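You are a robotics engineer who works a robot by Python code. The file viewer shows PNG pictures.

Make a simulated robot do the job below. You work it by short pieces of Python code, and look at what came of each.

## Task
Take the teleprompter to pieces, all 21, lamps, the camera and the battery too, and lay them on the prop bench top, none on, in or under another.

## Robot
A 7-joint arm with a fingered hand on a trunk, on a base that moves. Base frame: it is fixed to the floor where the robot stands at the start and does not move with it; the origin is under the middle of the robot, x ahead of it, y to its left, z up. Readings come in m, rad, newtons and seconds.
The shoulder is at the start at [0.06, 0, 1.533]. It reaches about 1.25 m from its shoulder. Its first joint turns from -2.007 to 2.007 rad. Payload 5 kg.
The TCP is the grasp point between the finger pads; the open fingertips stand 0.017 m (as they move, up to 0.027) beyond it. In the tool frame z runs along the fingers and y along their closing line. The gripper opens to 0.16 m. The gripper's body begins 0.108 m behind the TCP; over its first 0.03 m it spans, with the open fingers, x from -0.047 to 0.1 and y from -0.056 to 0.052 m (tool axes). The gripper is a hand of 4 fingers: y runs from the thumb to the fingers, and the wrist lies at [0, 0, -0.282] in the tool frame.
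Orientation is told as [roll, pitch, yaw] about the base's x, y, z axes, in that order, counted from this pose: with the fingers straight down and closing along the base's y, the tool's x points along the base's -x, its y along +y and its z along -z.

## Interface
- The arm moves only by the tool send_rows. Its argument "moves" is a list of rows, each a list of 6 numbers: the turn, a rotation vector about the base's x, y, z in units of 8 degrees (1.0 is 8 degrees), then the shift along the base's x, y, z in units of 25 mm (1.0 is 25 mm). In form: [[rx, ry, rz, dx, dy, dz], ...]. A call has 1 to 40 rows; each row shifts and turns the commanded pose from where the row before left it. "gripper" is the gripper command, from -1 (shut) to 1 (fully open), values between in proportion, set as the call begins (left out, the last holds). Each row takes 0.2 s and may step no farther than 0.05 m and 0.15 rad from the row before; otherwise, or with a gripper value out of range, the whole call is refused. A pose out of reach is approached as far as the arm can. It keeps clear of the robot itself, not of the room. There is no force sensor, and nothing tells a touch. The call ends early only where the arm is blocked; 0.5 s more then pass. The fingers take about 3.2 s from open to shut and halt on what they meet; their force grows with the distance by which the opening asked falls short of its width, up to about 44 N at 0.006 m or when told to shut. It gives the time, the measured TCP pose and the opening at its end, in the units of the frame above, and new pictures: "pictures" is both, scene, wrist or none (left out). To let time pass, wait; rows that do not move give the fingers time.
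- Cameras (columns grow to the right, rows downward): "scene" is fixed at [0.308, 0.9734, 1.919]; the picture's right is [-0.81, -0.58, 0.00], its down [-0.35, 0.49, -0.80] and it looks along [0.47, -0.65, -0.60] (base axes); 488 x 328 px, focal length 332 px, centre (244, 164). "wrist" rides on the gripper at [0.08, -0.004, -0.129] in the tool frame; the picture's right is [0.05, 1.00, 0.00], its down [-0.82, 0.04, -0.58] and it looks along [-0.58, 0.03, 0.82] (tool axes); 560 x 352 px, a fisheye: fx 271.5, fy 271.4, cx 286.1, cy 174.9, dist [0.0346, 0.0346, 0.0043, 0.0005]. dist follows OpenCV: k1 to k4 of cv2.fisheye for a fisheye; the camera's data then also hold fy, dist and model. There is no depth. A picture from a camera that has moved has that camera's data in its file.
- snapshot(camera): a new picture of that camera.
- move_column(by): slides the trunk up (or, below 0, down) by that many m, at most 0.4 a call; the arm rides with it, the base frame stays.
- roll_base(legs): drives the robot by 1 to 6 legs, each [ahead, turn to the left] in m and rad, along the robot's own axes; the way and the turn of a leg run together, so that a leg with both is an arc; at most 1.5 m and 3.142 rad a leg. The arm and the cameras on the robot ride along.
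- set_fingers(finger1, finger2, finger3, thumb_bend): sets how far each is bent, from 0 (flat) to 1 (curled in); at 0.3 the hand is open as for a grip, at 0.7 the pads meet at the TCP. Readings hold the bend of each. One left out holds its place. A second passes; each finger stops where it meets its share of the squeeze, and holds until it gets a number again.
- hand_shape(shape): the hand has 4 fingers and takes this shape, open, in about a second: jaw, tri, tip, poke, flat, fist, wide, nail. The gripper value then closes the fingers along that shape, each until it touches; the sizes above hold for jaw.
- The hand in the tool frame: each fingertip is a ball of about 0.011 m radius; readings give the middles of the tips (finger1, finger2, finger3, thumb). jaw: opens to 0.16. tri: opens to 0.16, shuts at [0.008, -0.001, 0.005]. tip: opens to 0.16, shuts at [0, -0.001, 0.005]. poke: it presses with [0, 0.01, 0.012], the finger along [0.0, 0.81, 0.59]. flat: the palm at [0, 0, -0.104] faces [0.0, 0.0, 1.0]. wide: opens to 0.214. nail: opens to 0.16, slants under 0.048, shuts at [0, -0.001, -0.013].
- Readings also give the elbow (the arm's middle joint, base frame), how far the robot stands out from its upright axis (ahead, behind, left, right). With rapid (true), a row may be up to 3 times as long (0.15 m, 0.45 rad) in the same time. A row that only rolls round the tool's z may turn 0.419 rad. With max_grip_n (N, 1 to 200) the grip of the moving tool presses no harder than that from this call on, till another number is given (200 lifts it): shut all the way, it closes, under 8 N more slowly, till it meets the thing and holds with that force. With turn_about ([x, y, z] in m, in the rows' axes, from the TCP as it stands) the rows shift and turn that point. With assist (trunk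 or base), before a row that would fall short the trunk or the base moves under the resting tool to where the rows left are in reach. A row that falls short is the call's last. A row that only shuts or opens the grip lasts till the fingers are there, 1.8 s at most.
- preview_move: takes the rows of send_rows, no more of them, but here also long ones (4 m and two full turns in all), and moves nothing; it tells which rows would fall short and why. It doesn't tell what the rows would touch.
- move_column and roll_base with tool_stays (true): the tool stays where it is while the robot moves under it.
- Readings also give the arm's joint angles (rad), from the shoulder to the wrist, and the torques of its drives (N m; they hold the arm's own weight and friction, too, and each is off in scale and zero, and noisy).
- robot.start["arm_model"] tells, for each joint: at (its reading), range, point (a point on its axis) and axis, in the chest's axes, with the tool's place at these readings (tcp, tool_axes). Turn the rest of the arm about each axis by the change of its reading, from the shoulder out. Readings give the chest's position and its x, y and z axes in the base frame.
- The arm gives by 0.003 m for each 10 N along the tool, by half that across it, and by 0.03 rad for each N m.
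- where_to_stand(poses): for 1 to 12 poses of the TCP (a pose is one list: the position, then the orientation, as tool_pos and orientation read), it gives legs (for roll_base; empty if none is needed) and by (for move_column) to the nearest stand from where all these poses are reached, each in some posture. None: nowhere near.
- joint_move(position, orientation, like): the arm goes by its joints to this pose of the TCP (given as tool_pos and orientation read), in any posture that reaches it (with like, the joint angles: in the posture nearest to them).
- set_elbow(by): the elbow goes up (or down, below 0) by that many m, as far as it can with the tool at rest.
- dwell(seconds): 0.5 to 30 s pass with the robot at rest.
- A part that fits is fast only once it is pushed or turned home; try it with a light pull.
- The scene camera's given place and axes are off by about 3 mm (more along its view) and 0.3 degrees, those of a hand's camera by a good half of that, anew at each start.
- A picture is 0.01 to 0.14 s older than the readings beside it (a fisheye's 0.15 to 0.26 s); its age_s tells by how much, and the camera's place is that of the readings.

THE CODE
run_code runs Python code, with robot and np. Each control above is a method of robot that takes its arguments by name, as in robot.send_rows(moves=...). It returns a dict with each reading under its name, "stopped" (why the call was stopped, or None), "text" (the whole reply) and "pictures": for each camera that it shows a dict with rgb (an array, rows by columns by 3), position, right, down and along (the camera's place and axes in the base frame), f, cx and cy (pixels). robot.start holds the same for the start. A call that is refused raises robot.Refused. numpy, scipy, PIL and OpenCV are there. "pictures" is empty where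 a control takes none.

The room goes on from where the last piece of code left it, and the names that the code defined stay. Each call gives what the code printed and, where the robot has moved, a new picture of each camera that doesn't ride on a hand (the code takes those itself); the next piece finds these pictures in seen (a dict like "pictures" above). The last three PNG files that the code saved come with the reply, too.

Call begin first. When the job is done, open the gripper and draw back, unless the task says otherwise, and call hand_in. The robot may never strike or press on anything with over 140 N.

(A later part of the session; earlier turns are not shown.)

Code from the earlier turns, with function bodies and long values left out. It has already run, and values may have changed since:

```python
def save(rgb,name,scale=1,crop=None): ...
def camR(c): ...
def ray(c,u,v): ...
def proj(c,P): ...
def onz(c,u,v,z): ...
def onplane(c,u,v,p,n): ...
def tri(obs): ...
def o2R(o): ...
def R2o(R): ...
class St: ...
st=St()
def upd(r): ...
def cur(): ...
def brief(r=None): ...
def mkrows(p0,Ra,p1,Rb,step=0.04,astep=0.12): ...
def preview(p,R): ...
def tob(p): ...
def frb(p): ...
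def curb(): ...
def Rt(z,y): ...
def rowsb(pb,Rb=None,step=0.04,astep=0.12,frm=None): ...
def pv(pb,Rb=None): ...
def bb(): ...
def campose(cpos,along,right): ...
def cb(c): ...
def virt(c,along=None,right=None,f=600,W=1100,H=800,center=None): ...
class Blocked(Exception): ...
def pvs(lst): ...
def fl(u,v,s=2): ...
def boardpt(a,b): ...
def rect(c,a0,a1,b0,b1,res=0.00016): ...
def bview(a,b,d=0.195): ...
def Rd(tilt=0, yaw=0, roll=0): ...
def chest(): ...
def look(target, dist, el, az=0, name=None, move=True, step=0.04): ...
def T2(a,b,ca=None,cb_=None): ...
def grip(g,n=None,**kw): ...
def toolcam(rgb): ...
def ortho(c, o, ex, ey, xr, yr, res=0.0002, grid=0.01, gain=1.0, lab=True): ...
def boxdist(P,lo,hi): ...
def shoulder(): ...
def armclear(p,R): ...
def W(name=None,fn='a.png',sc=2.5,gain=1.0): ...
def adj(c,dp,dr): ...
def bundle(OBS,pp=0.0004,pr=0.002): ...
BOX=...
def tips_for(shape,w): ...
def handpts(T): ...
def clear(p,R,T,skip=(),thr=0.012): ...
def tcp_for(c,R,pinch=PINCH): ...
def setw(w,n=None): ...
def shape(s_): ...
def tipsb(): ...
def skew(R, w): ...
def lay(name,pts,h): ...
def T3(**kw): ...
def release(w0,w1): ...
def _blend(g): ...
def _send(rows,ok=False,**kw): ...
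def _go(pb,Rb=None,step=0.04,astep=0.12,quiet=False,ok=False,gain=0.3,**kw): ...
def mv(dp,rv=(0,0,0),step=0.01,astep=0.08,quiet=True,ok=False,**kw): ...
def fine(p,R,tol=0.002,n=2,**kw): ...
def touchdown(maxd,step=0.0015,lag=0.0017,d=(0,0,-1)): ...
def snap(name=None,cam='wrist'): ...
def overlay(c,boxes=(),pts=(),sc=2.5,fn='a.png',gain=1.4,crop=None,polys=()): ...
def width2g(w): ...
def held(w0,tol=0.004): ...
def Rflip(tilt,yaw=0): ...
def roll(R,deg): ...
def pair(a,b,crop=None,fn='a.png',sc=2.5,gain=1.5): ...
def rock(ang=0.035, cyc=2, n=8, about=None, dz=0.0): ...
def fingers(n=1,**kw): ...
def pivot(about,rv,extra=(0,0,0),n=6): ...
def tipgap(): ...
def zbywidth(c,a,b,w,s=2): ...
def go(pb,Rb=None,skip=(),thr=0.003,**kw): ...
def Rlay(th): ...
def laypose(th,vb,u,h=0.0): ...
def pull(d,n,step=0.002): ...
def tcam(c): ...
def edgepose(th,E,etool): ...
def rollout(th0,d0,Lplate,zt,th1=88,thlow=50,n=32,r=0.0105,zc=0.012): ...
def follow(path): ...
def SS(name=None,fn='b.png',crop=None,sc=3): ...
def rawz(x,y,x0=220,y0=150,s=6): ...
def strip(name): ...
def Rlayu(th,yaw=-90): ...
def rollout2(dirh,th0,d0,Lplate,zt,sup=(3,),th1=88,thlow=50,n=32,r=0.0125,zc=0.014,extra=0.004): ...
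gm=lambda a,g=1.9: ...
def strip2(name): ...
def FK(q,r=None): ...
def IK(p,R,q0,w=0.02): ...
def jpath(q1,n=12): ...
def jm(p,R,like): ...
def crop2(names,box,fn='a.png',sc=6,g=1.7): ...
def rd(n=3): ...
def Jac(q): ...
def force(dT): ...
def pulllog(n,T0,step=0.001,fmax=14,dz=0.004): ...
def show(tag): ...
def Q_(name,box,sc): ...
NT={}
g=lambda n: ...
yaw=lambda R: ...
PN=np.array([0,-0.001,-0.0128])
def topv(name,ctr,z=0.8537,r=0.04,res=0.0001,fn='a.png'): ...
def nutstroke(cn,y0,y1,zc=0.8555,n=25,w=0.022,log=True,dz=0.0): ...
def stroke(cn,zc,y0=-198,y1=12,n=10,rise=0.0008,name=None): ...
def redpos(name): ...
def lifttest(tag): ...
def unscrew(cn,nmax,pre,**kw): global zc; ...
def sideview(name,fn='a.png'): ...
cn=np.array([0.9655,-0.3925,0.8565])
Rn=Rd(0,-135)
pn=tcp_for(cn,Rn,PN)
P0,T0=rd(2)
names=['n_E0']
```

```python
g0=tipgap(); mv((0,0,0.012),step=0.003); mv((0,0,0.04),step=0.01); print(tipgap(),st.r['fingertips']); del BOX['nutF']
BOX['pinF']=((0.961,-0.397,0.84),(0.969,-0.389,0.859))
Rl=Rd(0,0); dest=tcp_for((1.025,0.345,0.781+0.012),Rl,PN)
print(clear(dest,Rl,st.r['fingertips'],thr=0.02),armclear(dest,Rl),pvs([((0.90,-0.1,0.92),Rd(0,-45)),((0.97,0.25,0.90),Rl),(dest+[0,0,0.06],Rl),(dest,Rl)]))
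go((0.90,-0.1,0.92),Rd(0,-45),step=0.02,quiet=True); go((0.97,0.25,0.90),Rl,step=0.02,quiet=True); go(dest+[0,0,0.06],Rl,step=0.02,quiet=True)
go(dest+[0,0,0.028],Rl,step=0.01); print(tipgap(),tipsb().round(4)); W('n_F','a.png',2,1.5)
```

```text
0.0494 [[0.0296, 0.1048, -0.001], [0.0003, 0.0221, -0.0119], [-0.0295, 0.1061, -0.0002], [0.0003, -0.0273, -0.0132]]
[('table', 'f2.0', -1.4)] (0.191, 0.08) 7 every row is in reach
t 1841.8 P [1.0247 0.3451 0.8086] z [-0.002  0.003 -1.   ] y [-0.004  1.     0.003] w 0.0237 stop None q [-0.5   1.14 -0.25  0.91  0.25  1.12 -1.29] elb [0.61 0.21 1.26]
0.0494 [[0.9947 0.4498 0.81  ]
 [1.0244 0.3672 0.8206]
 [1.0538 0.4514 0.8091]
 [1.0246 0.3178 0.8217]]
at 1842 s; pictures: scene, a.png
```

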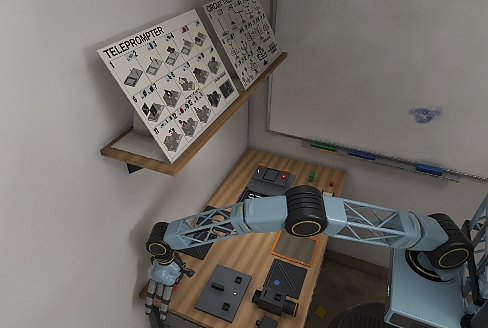

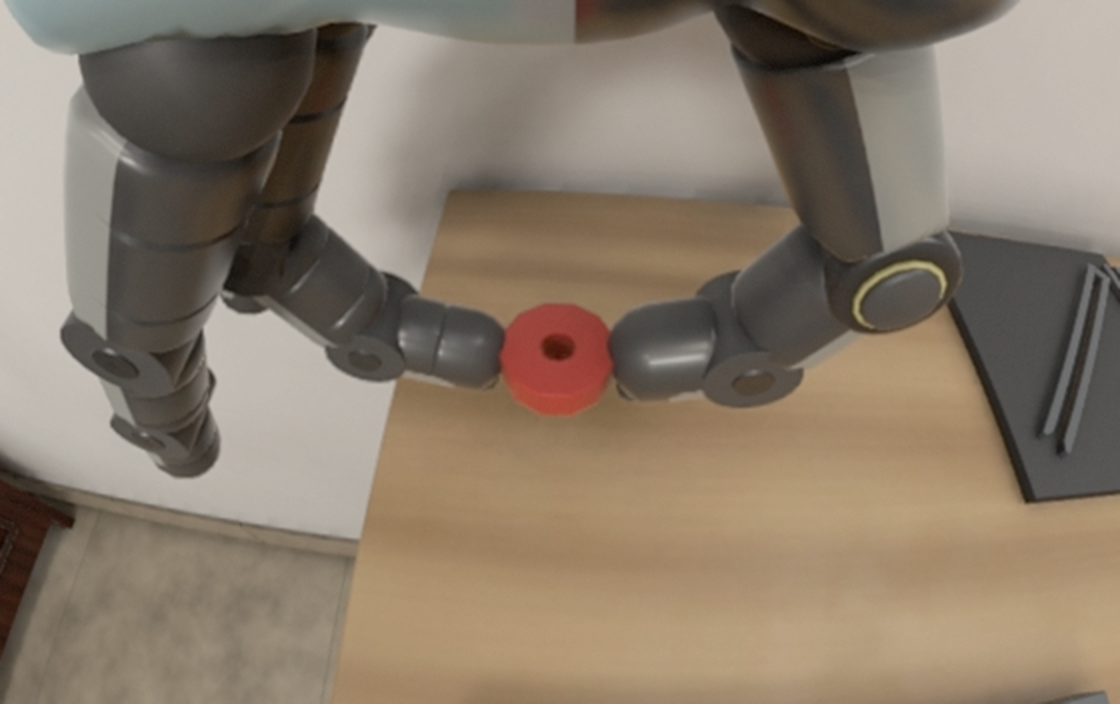

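```python
mv((0,-0.005,-0.022),step=0.005); ok=touchdown(0.012)
mv((0,0,0.001)); release(0.024,0.04); mv((0,0,0.05),step=0.01); c=W('n_G','a.png',2,1.5)
lay('nut1_',[(1.009,0.323,0),(1.041,0.355,0)],0.014)
```

```text
touchdown 0.012 [0.9, -0.4, -0.6, -1.7, -1.4, -0.0, 1.2, 3.6] P [1.025  0.3404 0.7779]
nut1_ [[1.009, 0.323, 0.782], [1.041, 0.355, 0.796]]
at 1853 s; pictures: scene, a.png
```

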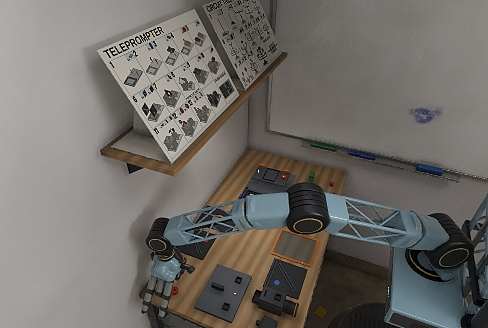

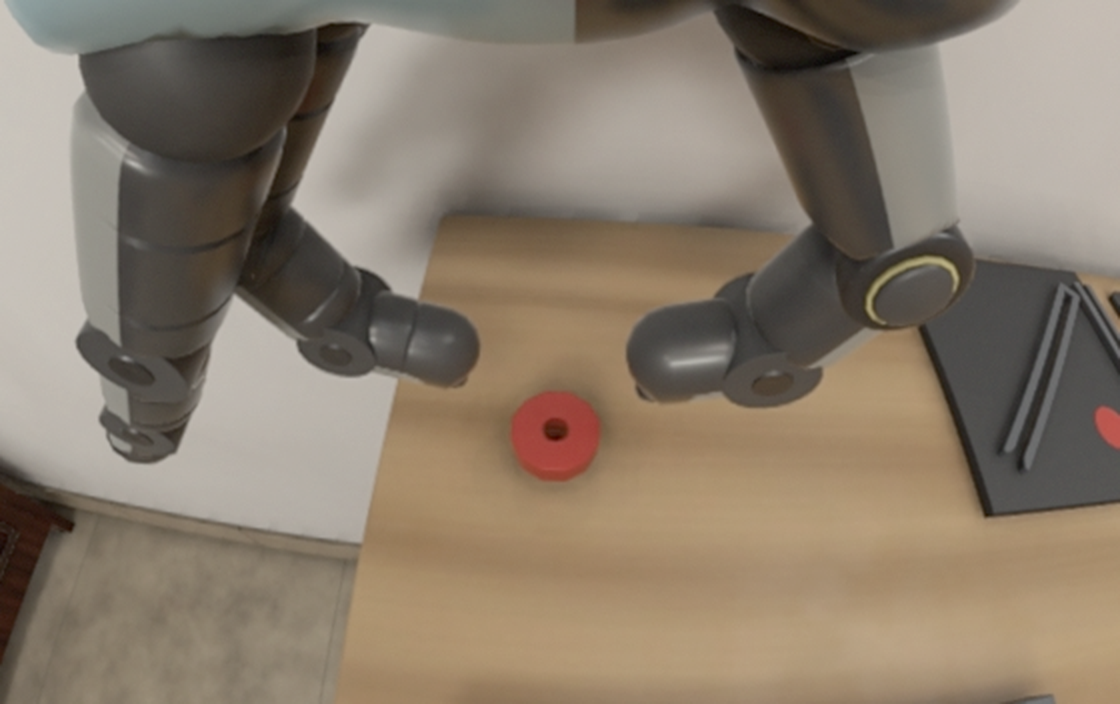

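```python
mv((0,0,0.06),step=0.02)
go((0.90,0.0,0.93),Rd(0,-60),quiet=True); go((0.83,-0.33,0.93),Rd(0,-160),quiet=True,astep=0.14)
cn=np.array([0.8275,-0.3955,0.8555])
print(pvs([(tcp_for(cn+[0,0,0.03],Rd(0,y),PN),Rd(0,y)) for y in (-200,-250,-298)]))
for y in (-200,-250,-295): go(tcp_for(cn+[0,0,0.035],Rd(0,y),PN),Rd(0,y),quiet=True,astep=0.14)
Rn=Rd(0,-295); fine(tcp_for(cn+[0,0,0.012],Rn,PN),Rn,thr=-0.01); st.yaw=-295
topv('o_a',cn)
for y in (-295,-270,-240,-215): print(y,clear(tcp_for(cn,Rd(0,y),PN),Rd(0,y),NT[0.0],thr=0.008,skip=('nutN',)))
```

```text
8 every row is in reach
t 1864.5 P [ 0.8264 -0.3962  0.8543] z [ 0.001 -0.    -1.   ] y [-0.907  0.422 -0.001] w 0.0373 stop None q [-0.13  1.17 -1.22  1.57  1.14  1.25  2.3 ] elb [0.66 0.02 1.27]
-295 [('sled', 'f2.0', 3.9)]
-270 [('sled', 'f2.0', 3.9)]
-240 [('sled', 'f2.0', 3.9)]
-215 [('sled', 'f2.0', 3.9)]
at 1865 s; pictures: scene, a.png
```

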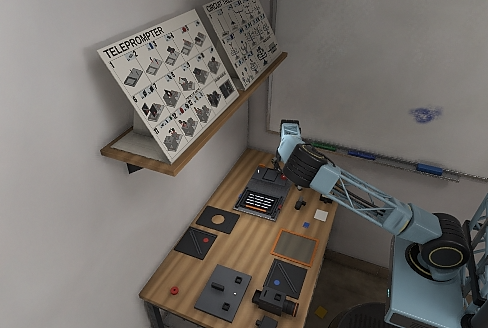

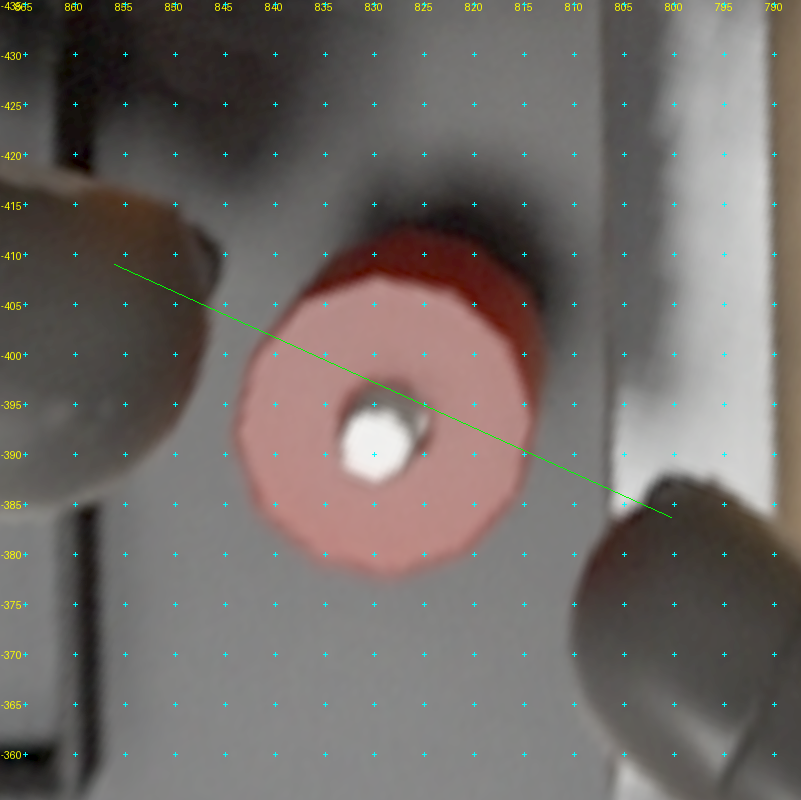

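```python
cn=np.array([0.8285,-0.3943,0.8555]); Rn=Rd(0,-288)
go(tcp_for(cn+[0,0,0.008],Rn,PN),Rn,quiet=True,thr=-0.02); go(tcp_for(cn,Rn,PN),Rn,step=0.004,quiet=True,thr=-0.02); P0,T0=rd(2)
setw(0.012,6); setw(0.012,28); show('shut'); P,Tq=rd(2); ims=[topv('o_b0',cn,r=0.022,res=0.00016,fn=None)]; st.yaw=-288
for i,a in enumerate((6,6,10,20)):
    pivot(cn,(0,0,np.radians(a)),n=3); st.yaw+=a; P,T=rd(2); print(P.round(4),round(yaw(st.cmd[1]),1),round(yaw(curb()[1]),1),(T-Tq).round(2),round(tipgap(),4)); ims.append(topv('o_b%d'%(i+1),cn,r=0.022,res=0.00016,fn=None))
    if abs(T[6]-Tq[6])>0.9: break
save(np.hstack(ims),'a.png',1)
```

```text
shut [ 0.827  -0.3938  0.8441] -1.5 [-2.  -0.6  2.5] 0.0444
[ 0.8269 -0.394   0.8442] 168.0 168.1 [ 0.21  0.57  0.59  0.94 -0.77  0.   -0.09] 0.0444
[ 0.8269 -0.3941  0.8443] 174.0 173.8 [ 1.9  -0.02  0.89  1.   -0.8   0.05  0.07] 0.0444
[ 0.8295 -0.394   0.8424] -176.0 -176.1 [ 0.76  0.62  1.28  0.54 -0.62  0.16 -0.08] 0.0444
[ 0.8299 -0.3944  0.8425] -156.0 -156.2 [ 0.69  1.05  2.93  0.21 -0.29  0.21  0.06] 0.0444
at 1880 s; pictures: scene, a.png
```

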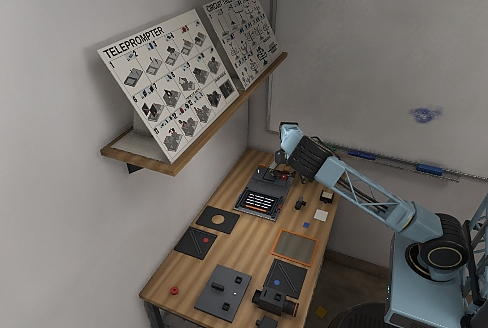

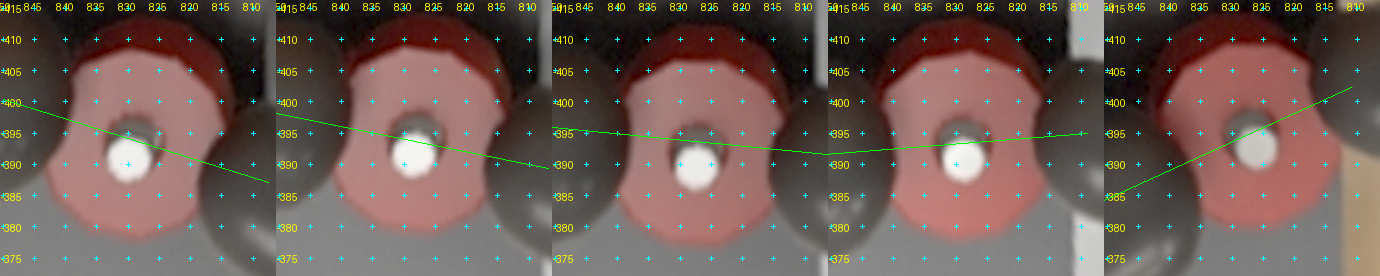

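```python
def stroke2(cn,zc,y0,y1,n=10,name=None):
    c_=np.array([cn[0],cn[1],zc]); R0_=Rd(0,y0); p=tcp_for(c_,R0_,PN); rise=0.00125*(y1-y0)/360
    grip(width2g(0.040)); grip(width2g(0.040)); mv((0,0,0.004))
    k=int(np.ceil(abs(y0-st.yaw)/8))
    if k: follow([(tcp_for(c_+[0,0,0.004],Rd(0,y),PN),Rd(0,y)) for y in np.linspace(st.yaw,y0,k+1)[1:]])
    _blend(0.6); follow([(p,R0_)]); st.yaw=y0
    grip(width2g(0.020),n); grip(width2g(0.020),n); Tq=np.array(st.r['joint torques']); out=[round(tipgap(),4)]
    ys=np.linspace(y0,y1,19)[1:]
    for ch in np.array_split(ys,2):
        follow([(tcp_for(c_+[0,0,rise*(y-y0)/(y1-y0)],Rd(0,y),PN),Rd(0,y)) for y in ch]); st.yaw=ch[-1]
        T=np.array(st.r['joint torques']); out.append((float(round(T[6]-Tq[6],2)),round(tipgap(),4),(1000*(curb()[0]-st.cmd[0])).round(1).tolist()))
        if abs(T[6]-Tq[6])>0.7: print(out); raise Blocked('torque')
    print(out)
    if name: snap(name)
    return zc+rise
zc=0.8612; names=[]
zc=stroke2(cn,zc,-300,-215,name='o_c'); names.append('o_c')
for k in range(4):
    zc=stroke2(cn,zc,-300,-160,name='o_c%d'%k); names.append('o_c%d'%k)
crop2(names,(240,150,312,230),sc=4,g=1.8)
```

```text
[0.0447, (0.03, 0.0447, [0.3, -0.4, 1.4]), (0.12, 0.0447, [0.0, -0.8, 1.2])]
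[0.0445, (-0.12, 0.0445, [1.0, -0.4, -0.0]), (0.02, 0.0445, [1.7, -1.1, 0.7])]
[0.0451, (0.04, 0.0435, [1.6, -0.6, -0.4]), (0.0, 0.0455, [0.6, 0.7, -1.3])]
[0.0449, (-0.1, 0.0449, [0.8, -0.6, 1.2]), (-0.08, 0.0455, [1.0, -0.8, 1.1])]
[0.0429, (0.03, 0.0444, [-0.1, -0.7, 0.7]), (-0.01, 0.045, [-0.4, -0.9, 1.1])]
at 1978 s; pictures: scene, a.png
```

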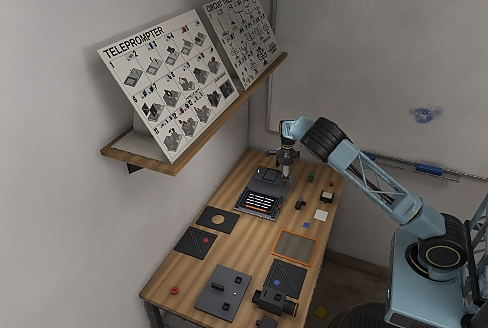

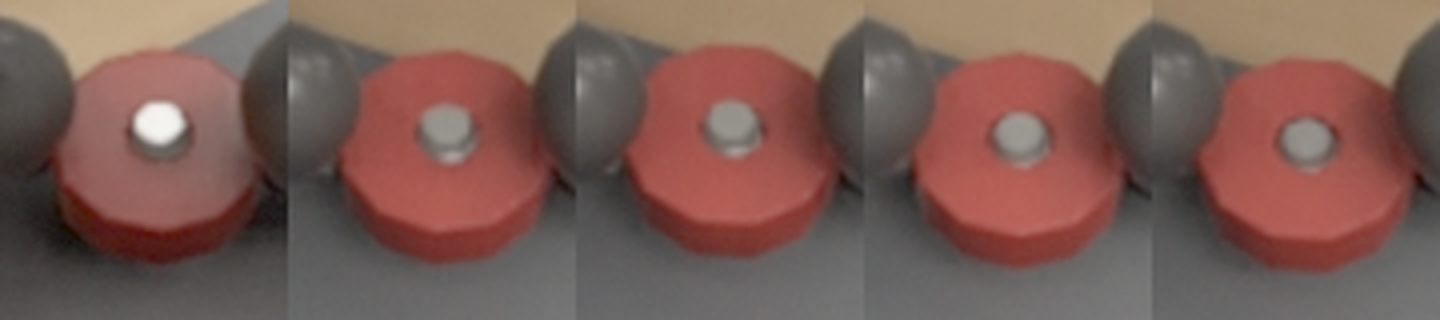

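```python
names=[]
for k in range(7):
    zc=min(stroke2(cn,zc-0.0002,-300,-160,name='o_d%d'%k),0.8655); names.append('o_d%d'%k)
crop2(names[2:],(240,150,312,230),sc=4,g=1.8); print(zc)
```

```text
[0.0436, (-0.05, 0.0436, [-0.1, 0.0, -1.2]), (0.16, 0.0445, [2.6, -0.2, 0.6])]
[0.043, (-0.09, 0.043, [2.0, -0.3, 1.6]), (-0.14, 0.043, [1.9, -0.2, 0.5])]
[0.0442, (-0.31, 0.0442, [0.2, -0.8, 2.1]), (0.0, 0.0459, [-0.9, -1.0, 2.1])]
[0.0428, (0.09, 0.0428, [1.0, -1.9, 1.3]), (-0.07, 0.0428, [1.1, 0.0, 2.1])]
[0.0434, (-0.22, 0.0432, [0.1, -0.0, 0.9]), (-0.19, 0.0422, [2.4, 0.9, 2.1])]
[0.0449, (0.11, 0.0436, [0.4, -0.9, 1.5]), (-0.03, 0.0429, [2.5, 0.3, 1.5])]
[0.0448, (0.07, 0.0448, [-0.1, -1.7, 1.3]), (0.04, 0.0448, [0.1, -1.4, 0.8])]
0.8654423611111108
at 2129 s; pictures: scene, a.png
```

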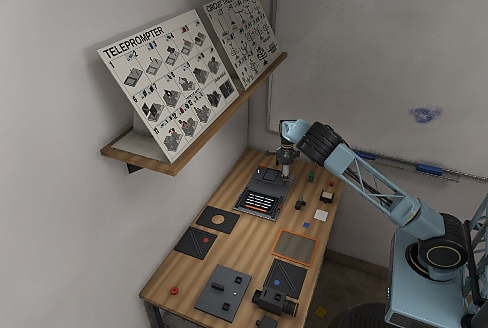

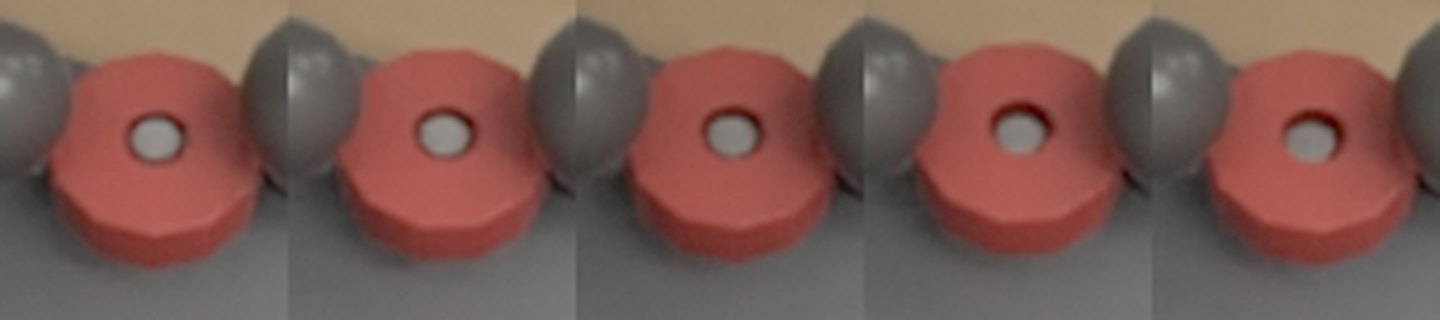

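```python
setw(0.04); mv((0,0,0.006)); _blend(0.6)
cn=np.array([0.8285,-0.3943,0.8568])
follow([(tcp_for(cn+[0,0,0.014],Rd(0,y),PN),Rd(0,y)) for y in np.linspace(-160,-275,16)[1:]]); Rn=Rd(0,-275)
go(tcp_for(cn,Rn,PN),Rn,step=0.004,quiet=True,thr=-0.02); P0,T0=rd(2); print(tipsb()[[1,3]].round(4))
setw(0.012,4); show('soft'); snap('o_e0'); names=['o_e0']
for i in range(4):
    pivot(cn,(0,0,np.radians(12)),extra=(0,0,0.003),n=3); P,T=rd(1); snap('o_e%d'%(i+1)); names.append('o_e%d'%(i+1)); F=force(T-T0); print(P.round(4),round((st.cmd[0][2]-P[2])*1000,1),F,round(tipgap(),4),redpos(names[-1]))
    if F[2]>12: break
crop2(names,(240,140,312,220),sc=4,g=1.8)
```

```text
[[ 0.7969 -0.3942  0.8553]
 [ 0.8597 -0.3988  0.858 ]]
soft [ 0.8279 -0.3953  0.8431] 0.8 [0.4 1.2 2.3] 0.0493
[ 0.8275 -0.395   0.8462] 0.7 [ 1.9 -0.1 -0. ] 0.0493 [279.29 175.65]
[ 0.8278 -0.3963  0.8495] 0.4 [0.4 1.  1.7] 0.0489 [279.74 174.79]
[ 0.8285 -0.3977  0.8528] 0.1 [ 2.7 -1.8  0.8] 0.0489 [280.08 174.66]
[ 0.8292 -0.3962  0.855 ] 0.9 [ 3.  -0.9  1.4] 0.0489 [280.03 175.17]
at 2150 s; pictures: scene, a.png
```

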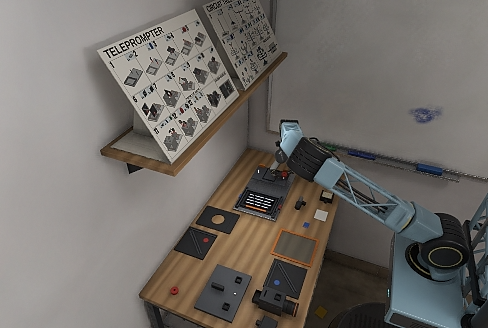

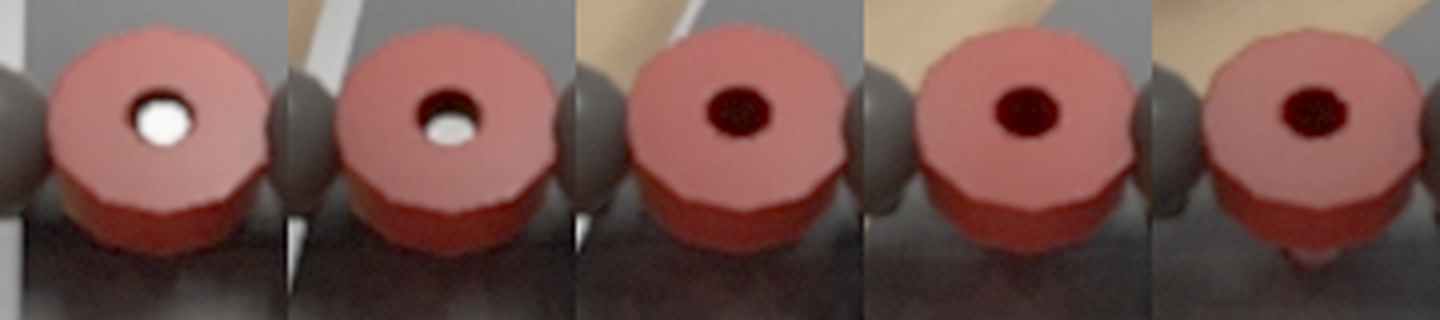

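```python
mv((0,0,0.012),step=0.003); mv((0,0,0.05),step=0.01); print(tipgap()); del BOX['nutN']
BOX['pinN']=((0.8245,-0.399,0.84),(0.8325,-0.391,0.859))
Rl=Rd(0,0); dest=tcp_for((0.969,0.342,0.7805+0.012),Rl,PN)
go((0.83,-0.33,0.92),Rd(0,-150),step=0.02,quiet=True); go((0.88,-0.1,0.92),Rd(0,-60),step=0.02,quiet=True); go((0.95,0.25,0.90),Rl,step=0.02,quiet=True); go(dest+[0,0,0.06],Rl,step=0.02,quiet=True)
go(dest+[0,0,0.025],Rl,step=0.01); print(tipgap(),clear(dest,Rl,st.r['fingertips'],thr=0.02)); W('o_f','b.png',2,1.5)
if abs(tipgap()-0.049)<0.003:
    mv((0,0,-0.021),step=0.005); ok=touchdown(0.012)
    mv((0,0,0.001)); release(0.024,0.04); mv((0,0,0.05),step=0.01); c=W('o_g','a.png',2,1.5)
    lay('nut2_',[(0.953,0.325,0),(0.985,0.357,0)],0.014)
```

```text
0.0489
t 2165.6 P [0.9695 0.3433 0.8057] z [ 0.001 -0.001 -1.   ] y [ 0.     1.    -0.001] w 0.0241 stop None q [-0.61  1.04 -0.37  1.17  0.38  1.   -1.36] elb [0.57 0.24 1.3 ]
0.0489 [('table', 'f2.0', -1.9)]
touchdown 0.0075 [-1.0, 0.2, 0.9, 0.6, 1.9] P [0.9688 0.342  0.7784]
nut2_ [[0.953, 0.325, 0.782], [0.985, 0.357, 0.796]]
at 2174 s; pictures: scene, b.png, a.png
```

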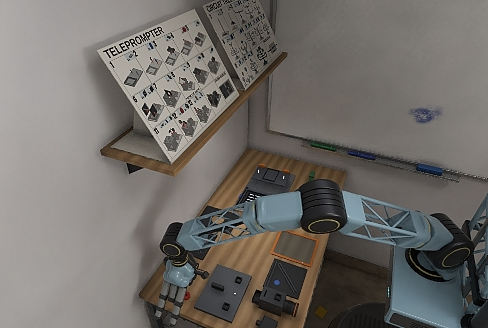

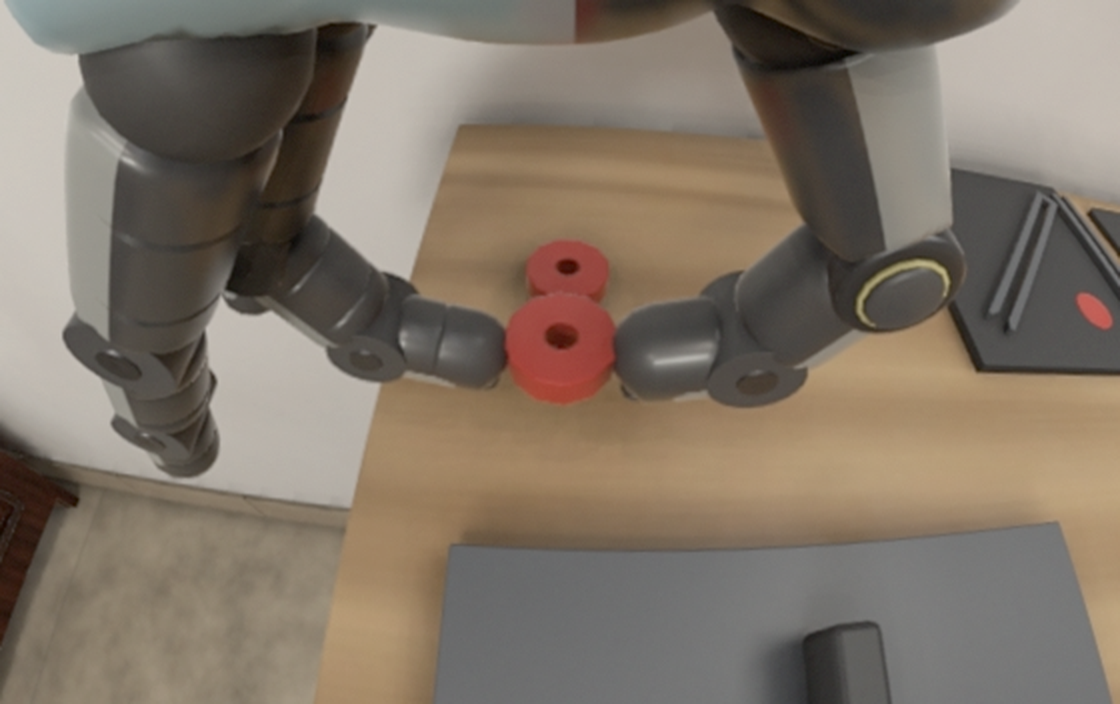

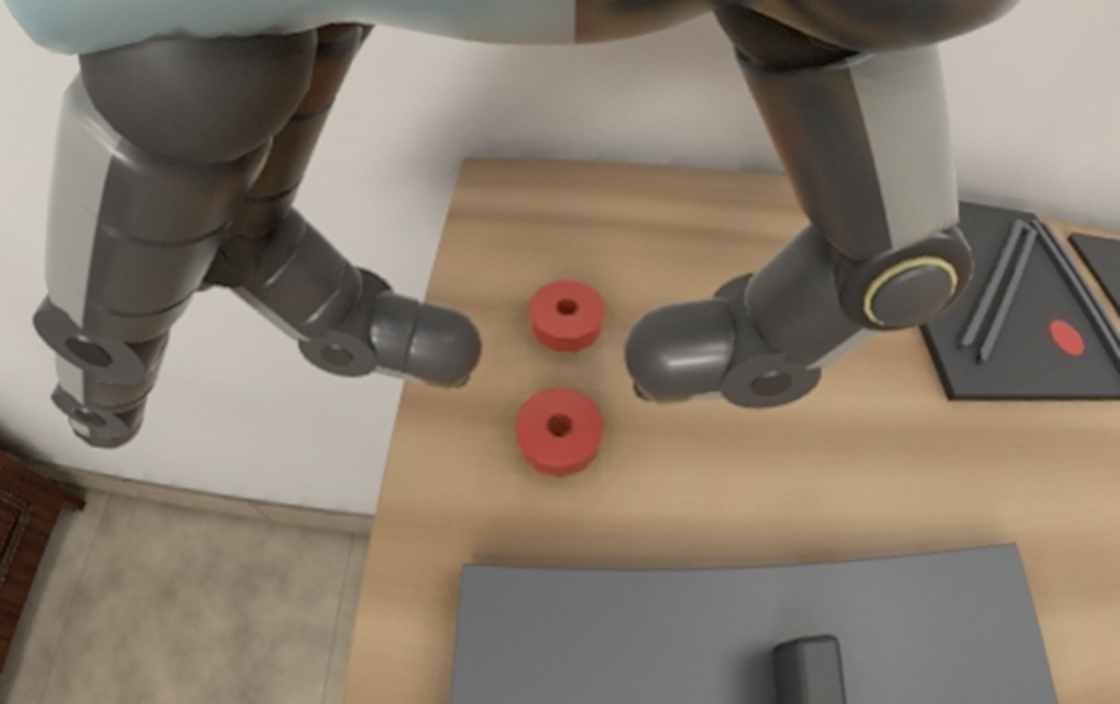

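```python
mv((0,0,0.07),step=0.02); go((0.90,0.0,0.93),Rd(0,0),quiet=True); shape('jaw'); setw(0.128)
YS=0.8; Rs=skew(Rd(0,YS),0.11); cs=np.array([0.897,-0.3935,0.8385]); ps=tcp_for(cs,Rs)
go(ps+[0,0.03,0.08],Rs,quiet=True); fine(ps+[0,0,0.03],Rs); print(armclear(ps,Rs))
c=snap('s_1'); save(ortho(c,(0,0,0.8405),(0,1,0),(1,0,0),(-0.31,-0.48),(0.99,0.80),res=0.0002,gain=1.7),'a.png',1)
```

```text
t 2184.4 P [ 0.8967 -0.3933  0.8741] z [ 0.002  0.021 -1.   ] y [-0.021  1.     0.021] w 0.128 stop None q [ 0.32  0.86 -0.34  1.34  0.32  1.   -2.31] elb [ 0.58 -0.15  1.37]
(0.165, 0.147)
at 2185 s; pictures: scene, a.png
```

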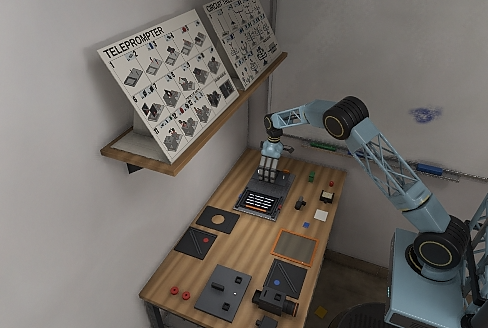

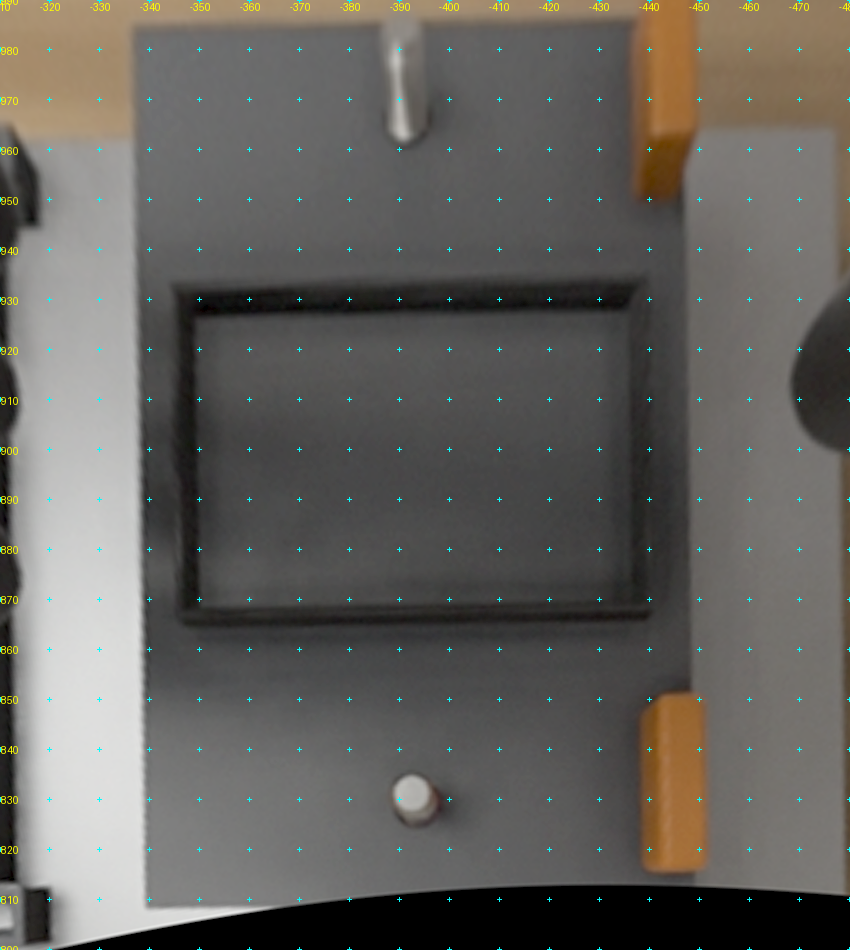

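```python
cs=np.array([0.8968,-0.3925,0.838]); ps=tcp_for(cs,Rs)
setw(0.122); fine(ps,Rs,step=0.008,thr=-0.004); P0,T0=rd(2)
setw(0,7); setw(0,20); show('shut'); print(tipsb().round(4)); snap('s_2')
pulllog(10,T0,step=0.0015,fmax=17,dz=0.009)
snap('s_3'); crop2(['s_2','s_3'],(130,60,430,352),sc=2.3,g=1.8)
```

```text
t 2188.0 P [ 0.8981 -0.3917  0.8419] z [ 0.002  0.021 -1.   ] y [-0.021  1.     0.021] w 0.1226 stop None q [ 0.32  0.9  -0.32  1.35  0.33  0.96 -2.31] elb [ 0.58 -0.15  1.36]
shut [ 0.8982 -0.3913  0.842 ] 0.7 [ 0.8 -2.4  1.1] 0.1277
[[ 0.867  -0.3313  0.8374]
 [ 0.8964 -0.33    0.8374]
 [ 0.9273 -0.3291  0.8375]
 [ 0.8997 -0.4576  0.8362]]
[ 0.8984 -0.392   0.8437] 0.5 [-4.1 -0.1  5.4] 0.1277
[ 0.8984 -0.3911  0.8466] -0.9 [-0.3 -1.5  1.7] 0.1277
[ 0.8977 -0.3915  0.8463] 0.9 [-1.9 -1.5  1.6] 0.1277
[ 0.898  -0.3922  0.8496] -0.9 [-1.2  0.5  3.2] 0.1277
[ 0.8974 -0.3918  0.8493] 0.9 [-0.4 -0.   3.8] 0.1277
[ 0.899  -0.3913  0.8509] 0.8 [-0.2 -0.2  3. ] 0.1277
[ 0.8979 -0.393   0.8534] -0.2 [-2.1 -0.9  3. ] 0.1277
at 2199 s; pictures: scene, a.png
```

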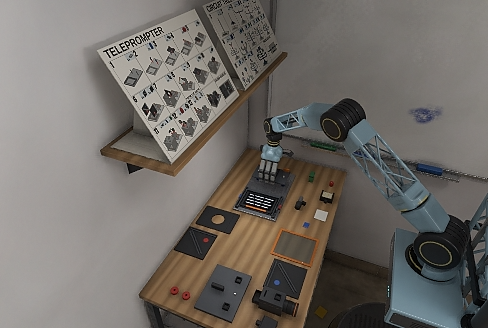

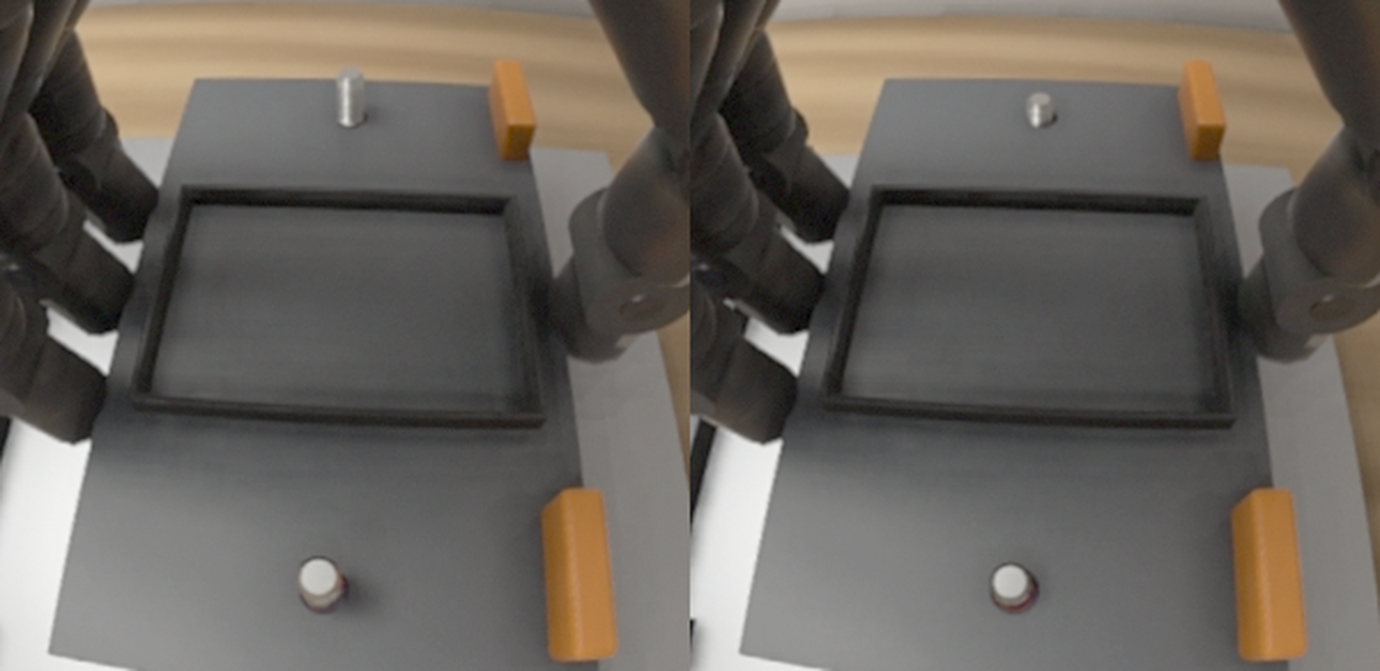

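```python
mv((0,0,-0.0108),step=0.003); show('down'); setw(0.114); mv((0,0,0.003)); setw(0,7); setw(0,16); show('shut'); print(tipsb().round(4)); g0=tipgap()
for i in range(7):
    mv((0,0,0.005),step=0.0025); P,T=rd(1); F=force(T-T0); print(P.round(4),round((st.cmd[0][2]-P[2])*1000,1),F,round(tipgap(),4))
    if F[2]>12 or abs(tipgap()-g0)>0.003: break
W('s_4','a.png',2,1.6); SS('s_5',crop=(220,140,320,230),sc=8)
```

```text
down [ 0.8989 -0.3915  0.8505] -8.1 [  0.1  -1.7 -13.8] 0.1277
shut [ 0.8975 -0.3922  0.8454] -0.0 [-1.6 -1.3  0.6] 0.1289
[[ 0.8662 -0.3308  0.8407]
 [ 0.8955 -0.3289  0.8401]
 [ 0.9259 -0.3293  0.8394]
 [ 0.8989 -0.4578  0.8405]]
[ 0.8979 -0.3918  0.8486] 1.8 [ 0.3 -1.3  1.4] 0.1289
[ 0.8991 -0.3914  0.8548] 0.6 [-0.1 -0.2  1.5] 0.1286
[ 0.898  -0.3926  0.8586] 1.8 [ 1.1 -0.9  2.6] 0.1286
[ 0.8977 -0.3918  0.8646] 0.8 [-2.1 -0.7  1.3] 0.1276
[ 0.8978 -0.393   0.8694] 1.0 [-3.5 -1.1  4.2] 0.1276
[ 0.8978 -0.3903  0.8756] -0.2 [0.5 0.2 2.4] 0.1281
[ 0.8982 -0.3915  0.8809] -0.5 [-0.4  0.6  1.5] 0.1281
at 2215 s; pictures: scene, a.png, b.png
```

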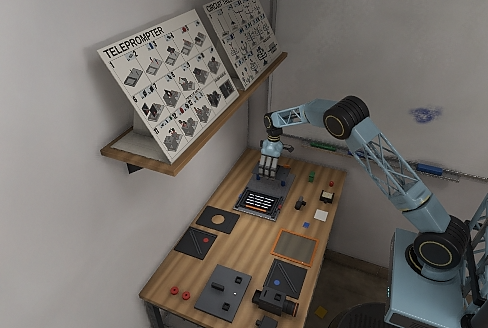

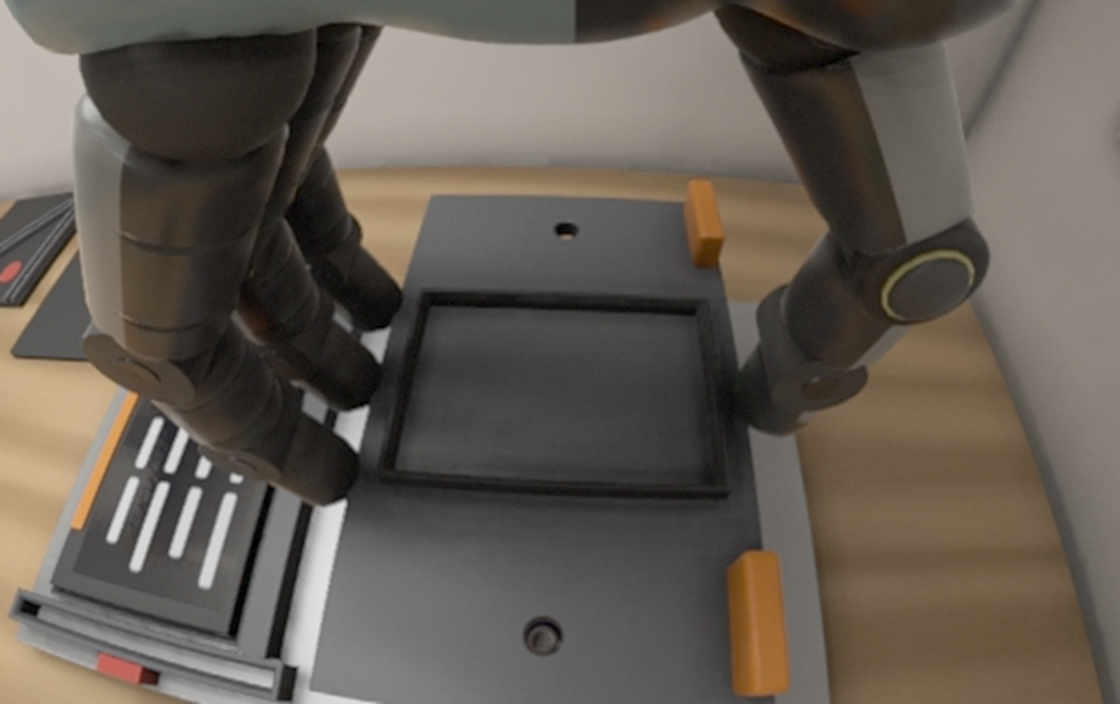

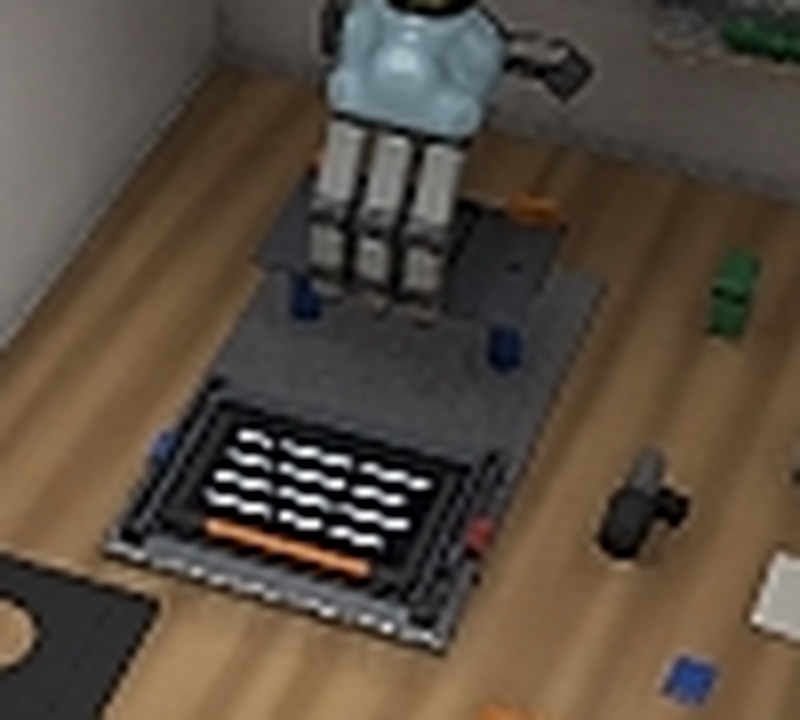

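```python
for k in ('sled','tabN','tabF','rim'): del BOX[k]
BOX['spN']=((0.8175,-0.405,0.795),(0.8395,-0.383,0.8325)); BOX['spF']=((0.9545,-0.403,0.795),(0.9765,-0.381,0.8325))
mv((0,0,0.015),step=0.005)
Rl=skew(Rd(0,0),0.11); dest=np.array([0.868,0.081,0.80]); print(clear(dest,Rl,st.r['fingertips'],thr=0.02))
go((0.885,-0.15,0.89),Rl,step=0.015,quiet=True); go(dest+[0,0,0.06],Rl,step=0.015,quiet=True); go(dest+[0,0,0.02],Rl,step=0.008); print(tipgap())
W('s_6','a.png',2,1.6)
```

```text
[('table', 'f1.0', 1.5), ('roof_', 'f3.0', 13.3)]
t 2224.8 P [0.8677 0.0803 0.8214] z [ 0.002  0.018 -1.   ] y [0.001 1.    0.018] w 0.1018 stop None q [-0.35  0.73 -0.31  1.77  0.35  0.7  -1.73] elb [0.54 0.1  1.43]
0.1281
at 2225 s; pictures: scene, a.png
```

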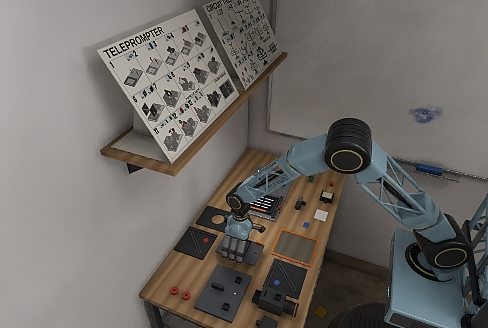

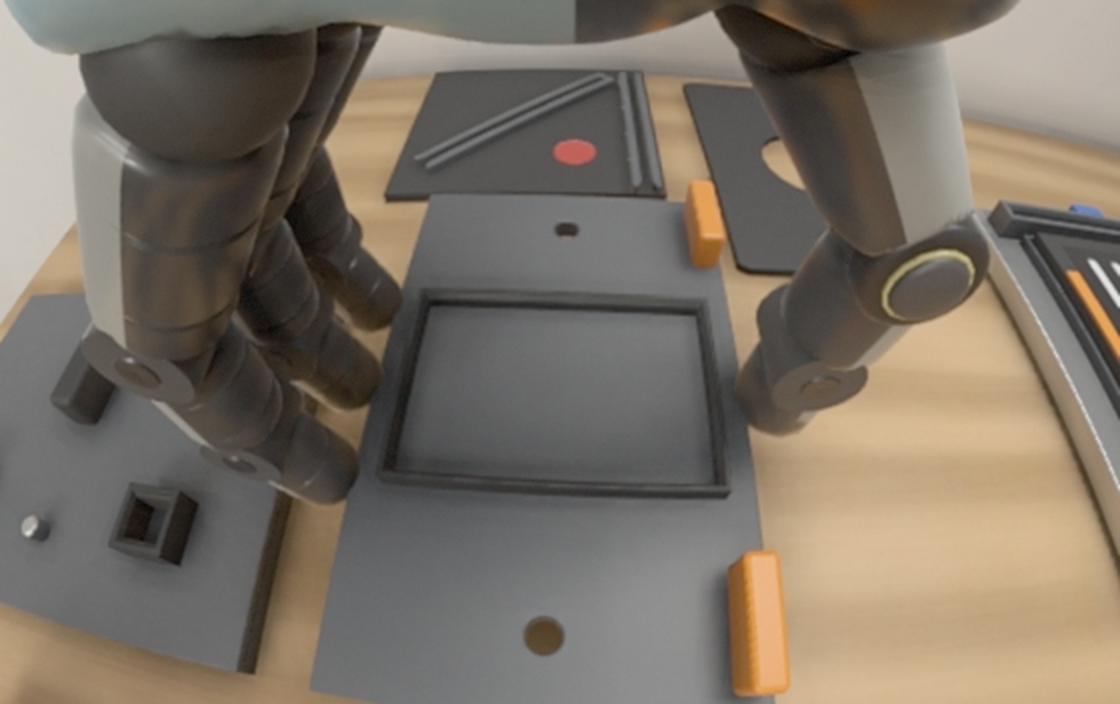

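```python
mv((0,0,-0.017),step=0.004); touchdown(0.01)
release(0.101,0.116); mv((0,0,0.07),step=0.012); c=W('s_7','a.png',2,1.6)
lay('sled_',[(0.780,0.024,0),(0.956,0.135,0)],0.013); lay('tabs_',[(0.785,0.024,0),(0.952,0.036,0)],0.024)
overlay(c,['sled_','back_','roof_','sideN_'],sc=2)
```

```text
touchdown 0.009 [-0.9, -0.3, -0.5, 0.5, 2.2, 3.5] P [0.8689 0.0801 0.7979]
sled_ [[0.78, 0.024, 0.782], [0.956, 0.135, 0.796]]
tabs_ [[0.785, 0.024, 0.782], [0.952, 0.036, 0.806]]
at 2234 s; pictures: scene, a.png
```

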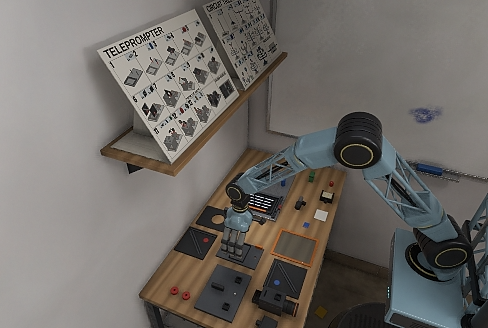

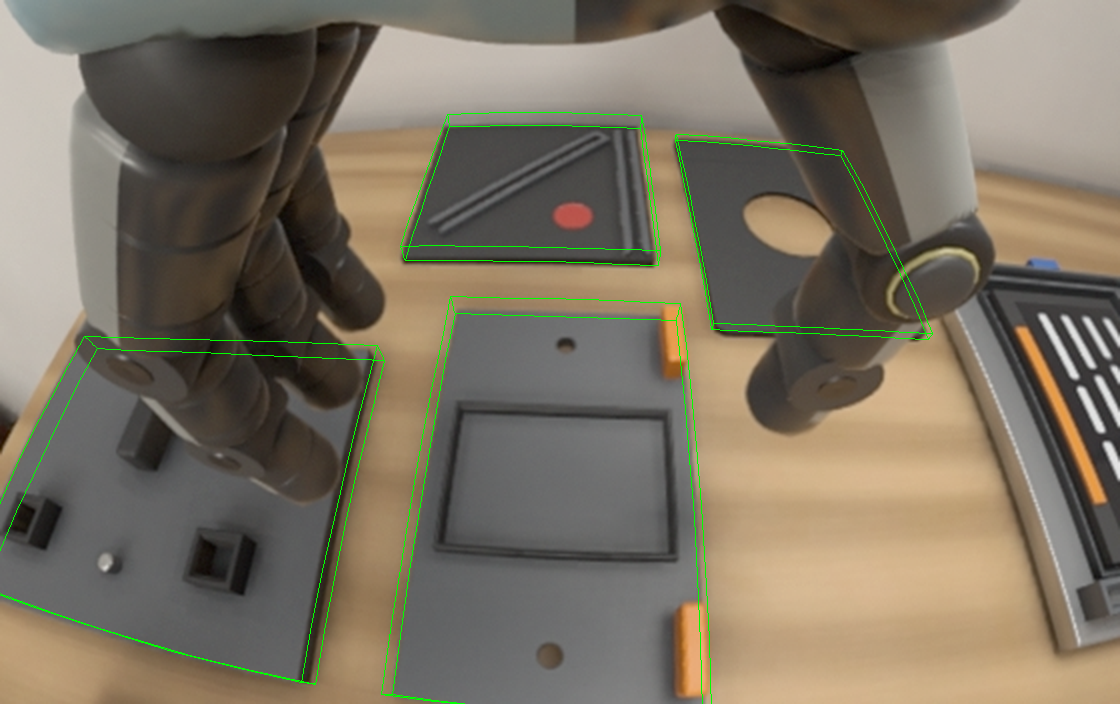

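```python
bb()
go((0.868,0.08,0.98),Rd(0,0),quiet=True)
print(pvs([((0.84,-0.25,1.0),Rd(0,0))]))
go((0.84,-0.25,1.0),Rd(0,0))
W('t0','a.png',2.5,1.5); SS('s0','b.png',None,3)
```

```text
t 2234.1 P [0.8684 0.08   0.8641] z [ 0.002  0.02  -1.   ] y [-0.    1.    0.02] w 0.1152 stop None q [-0.36  0.67 -0.33  1.76  0.32  0.76 -1.71] elb [0.52 0.11 1.45]
3 every row is in reach
t 2237.6 P [ 0.8407 -0.2504  0.9994] z [-0.002  0.002 -1.   ] y [-0.002  1.     0.002] w 0.1152 stop None q [ 0.04  0.55 -0.46  1.64  0.28  1.02 -2.15] elb [ 0.49 -0.03  1.49]
at 2239 s; pictures: scene, a.png, b.png
```

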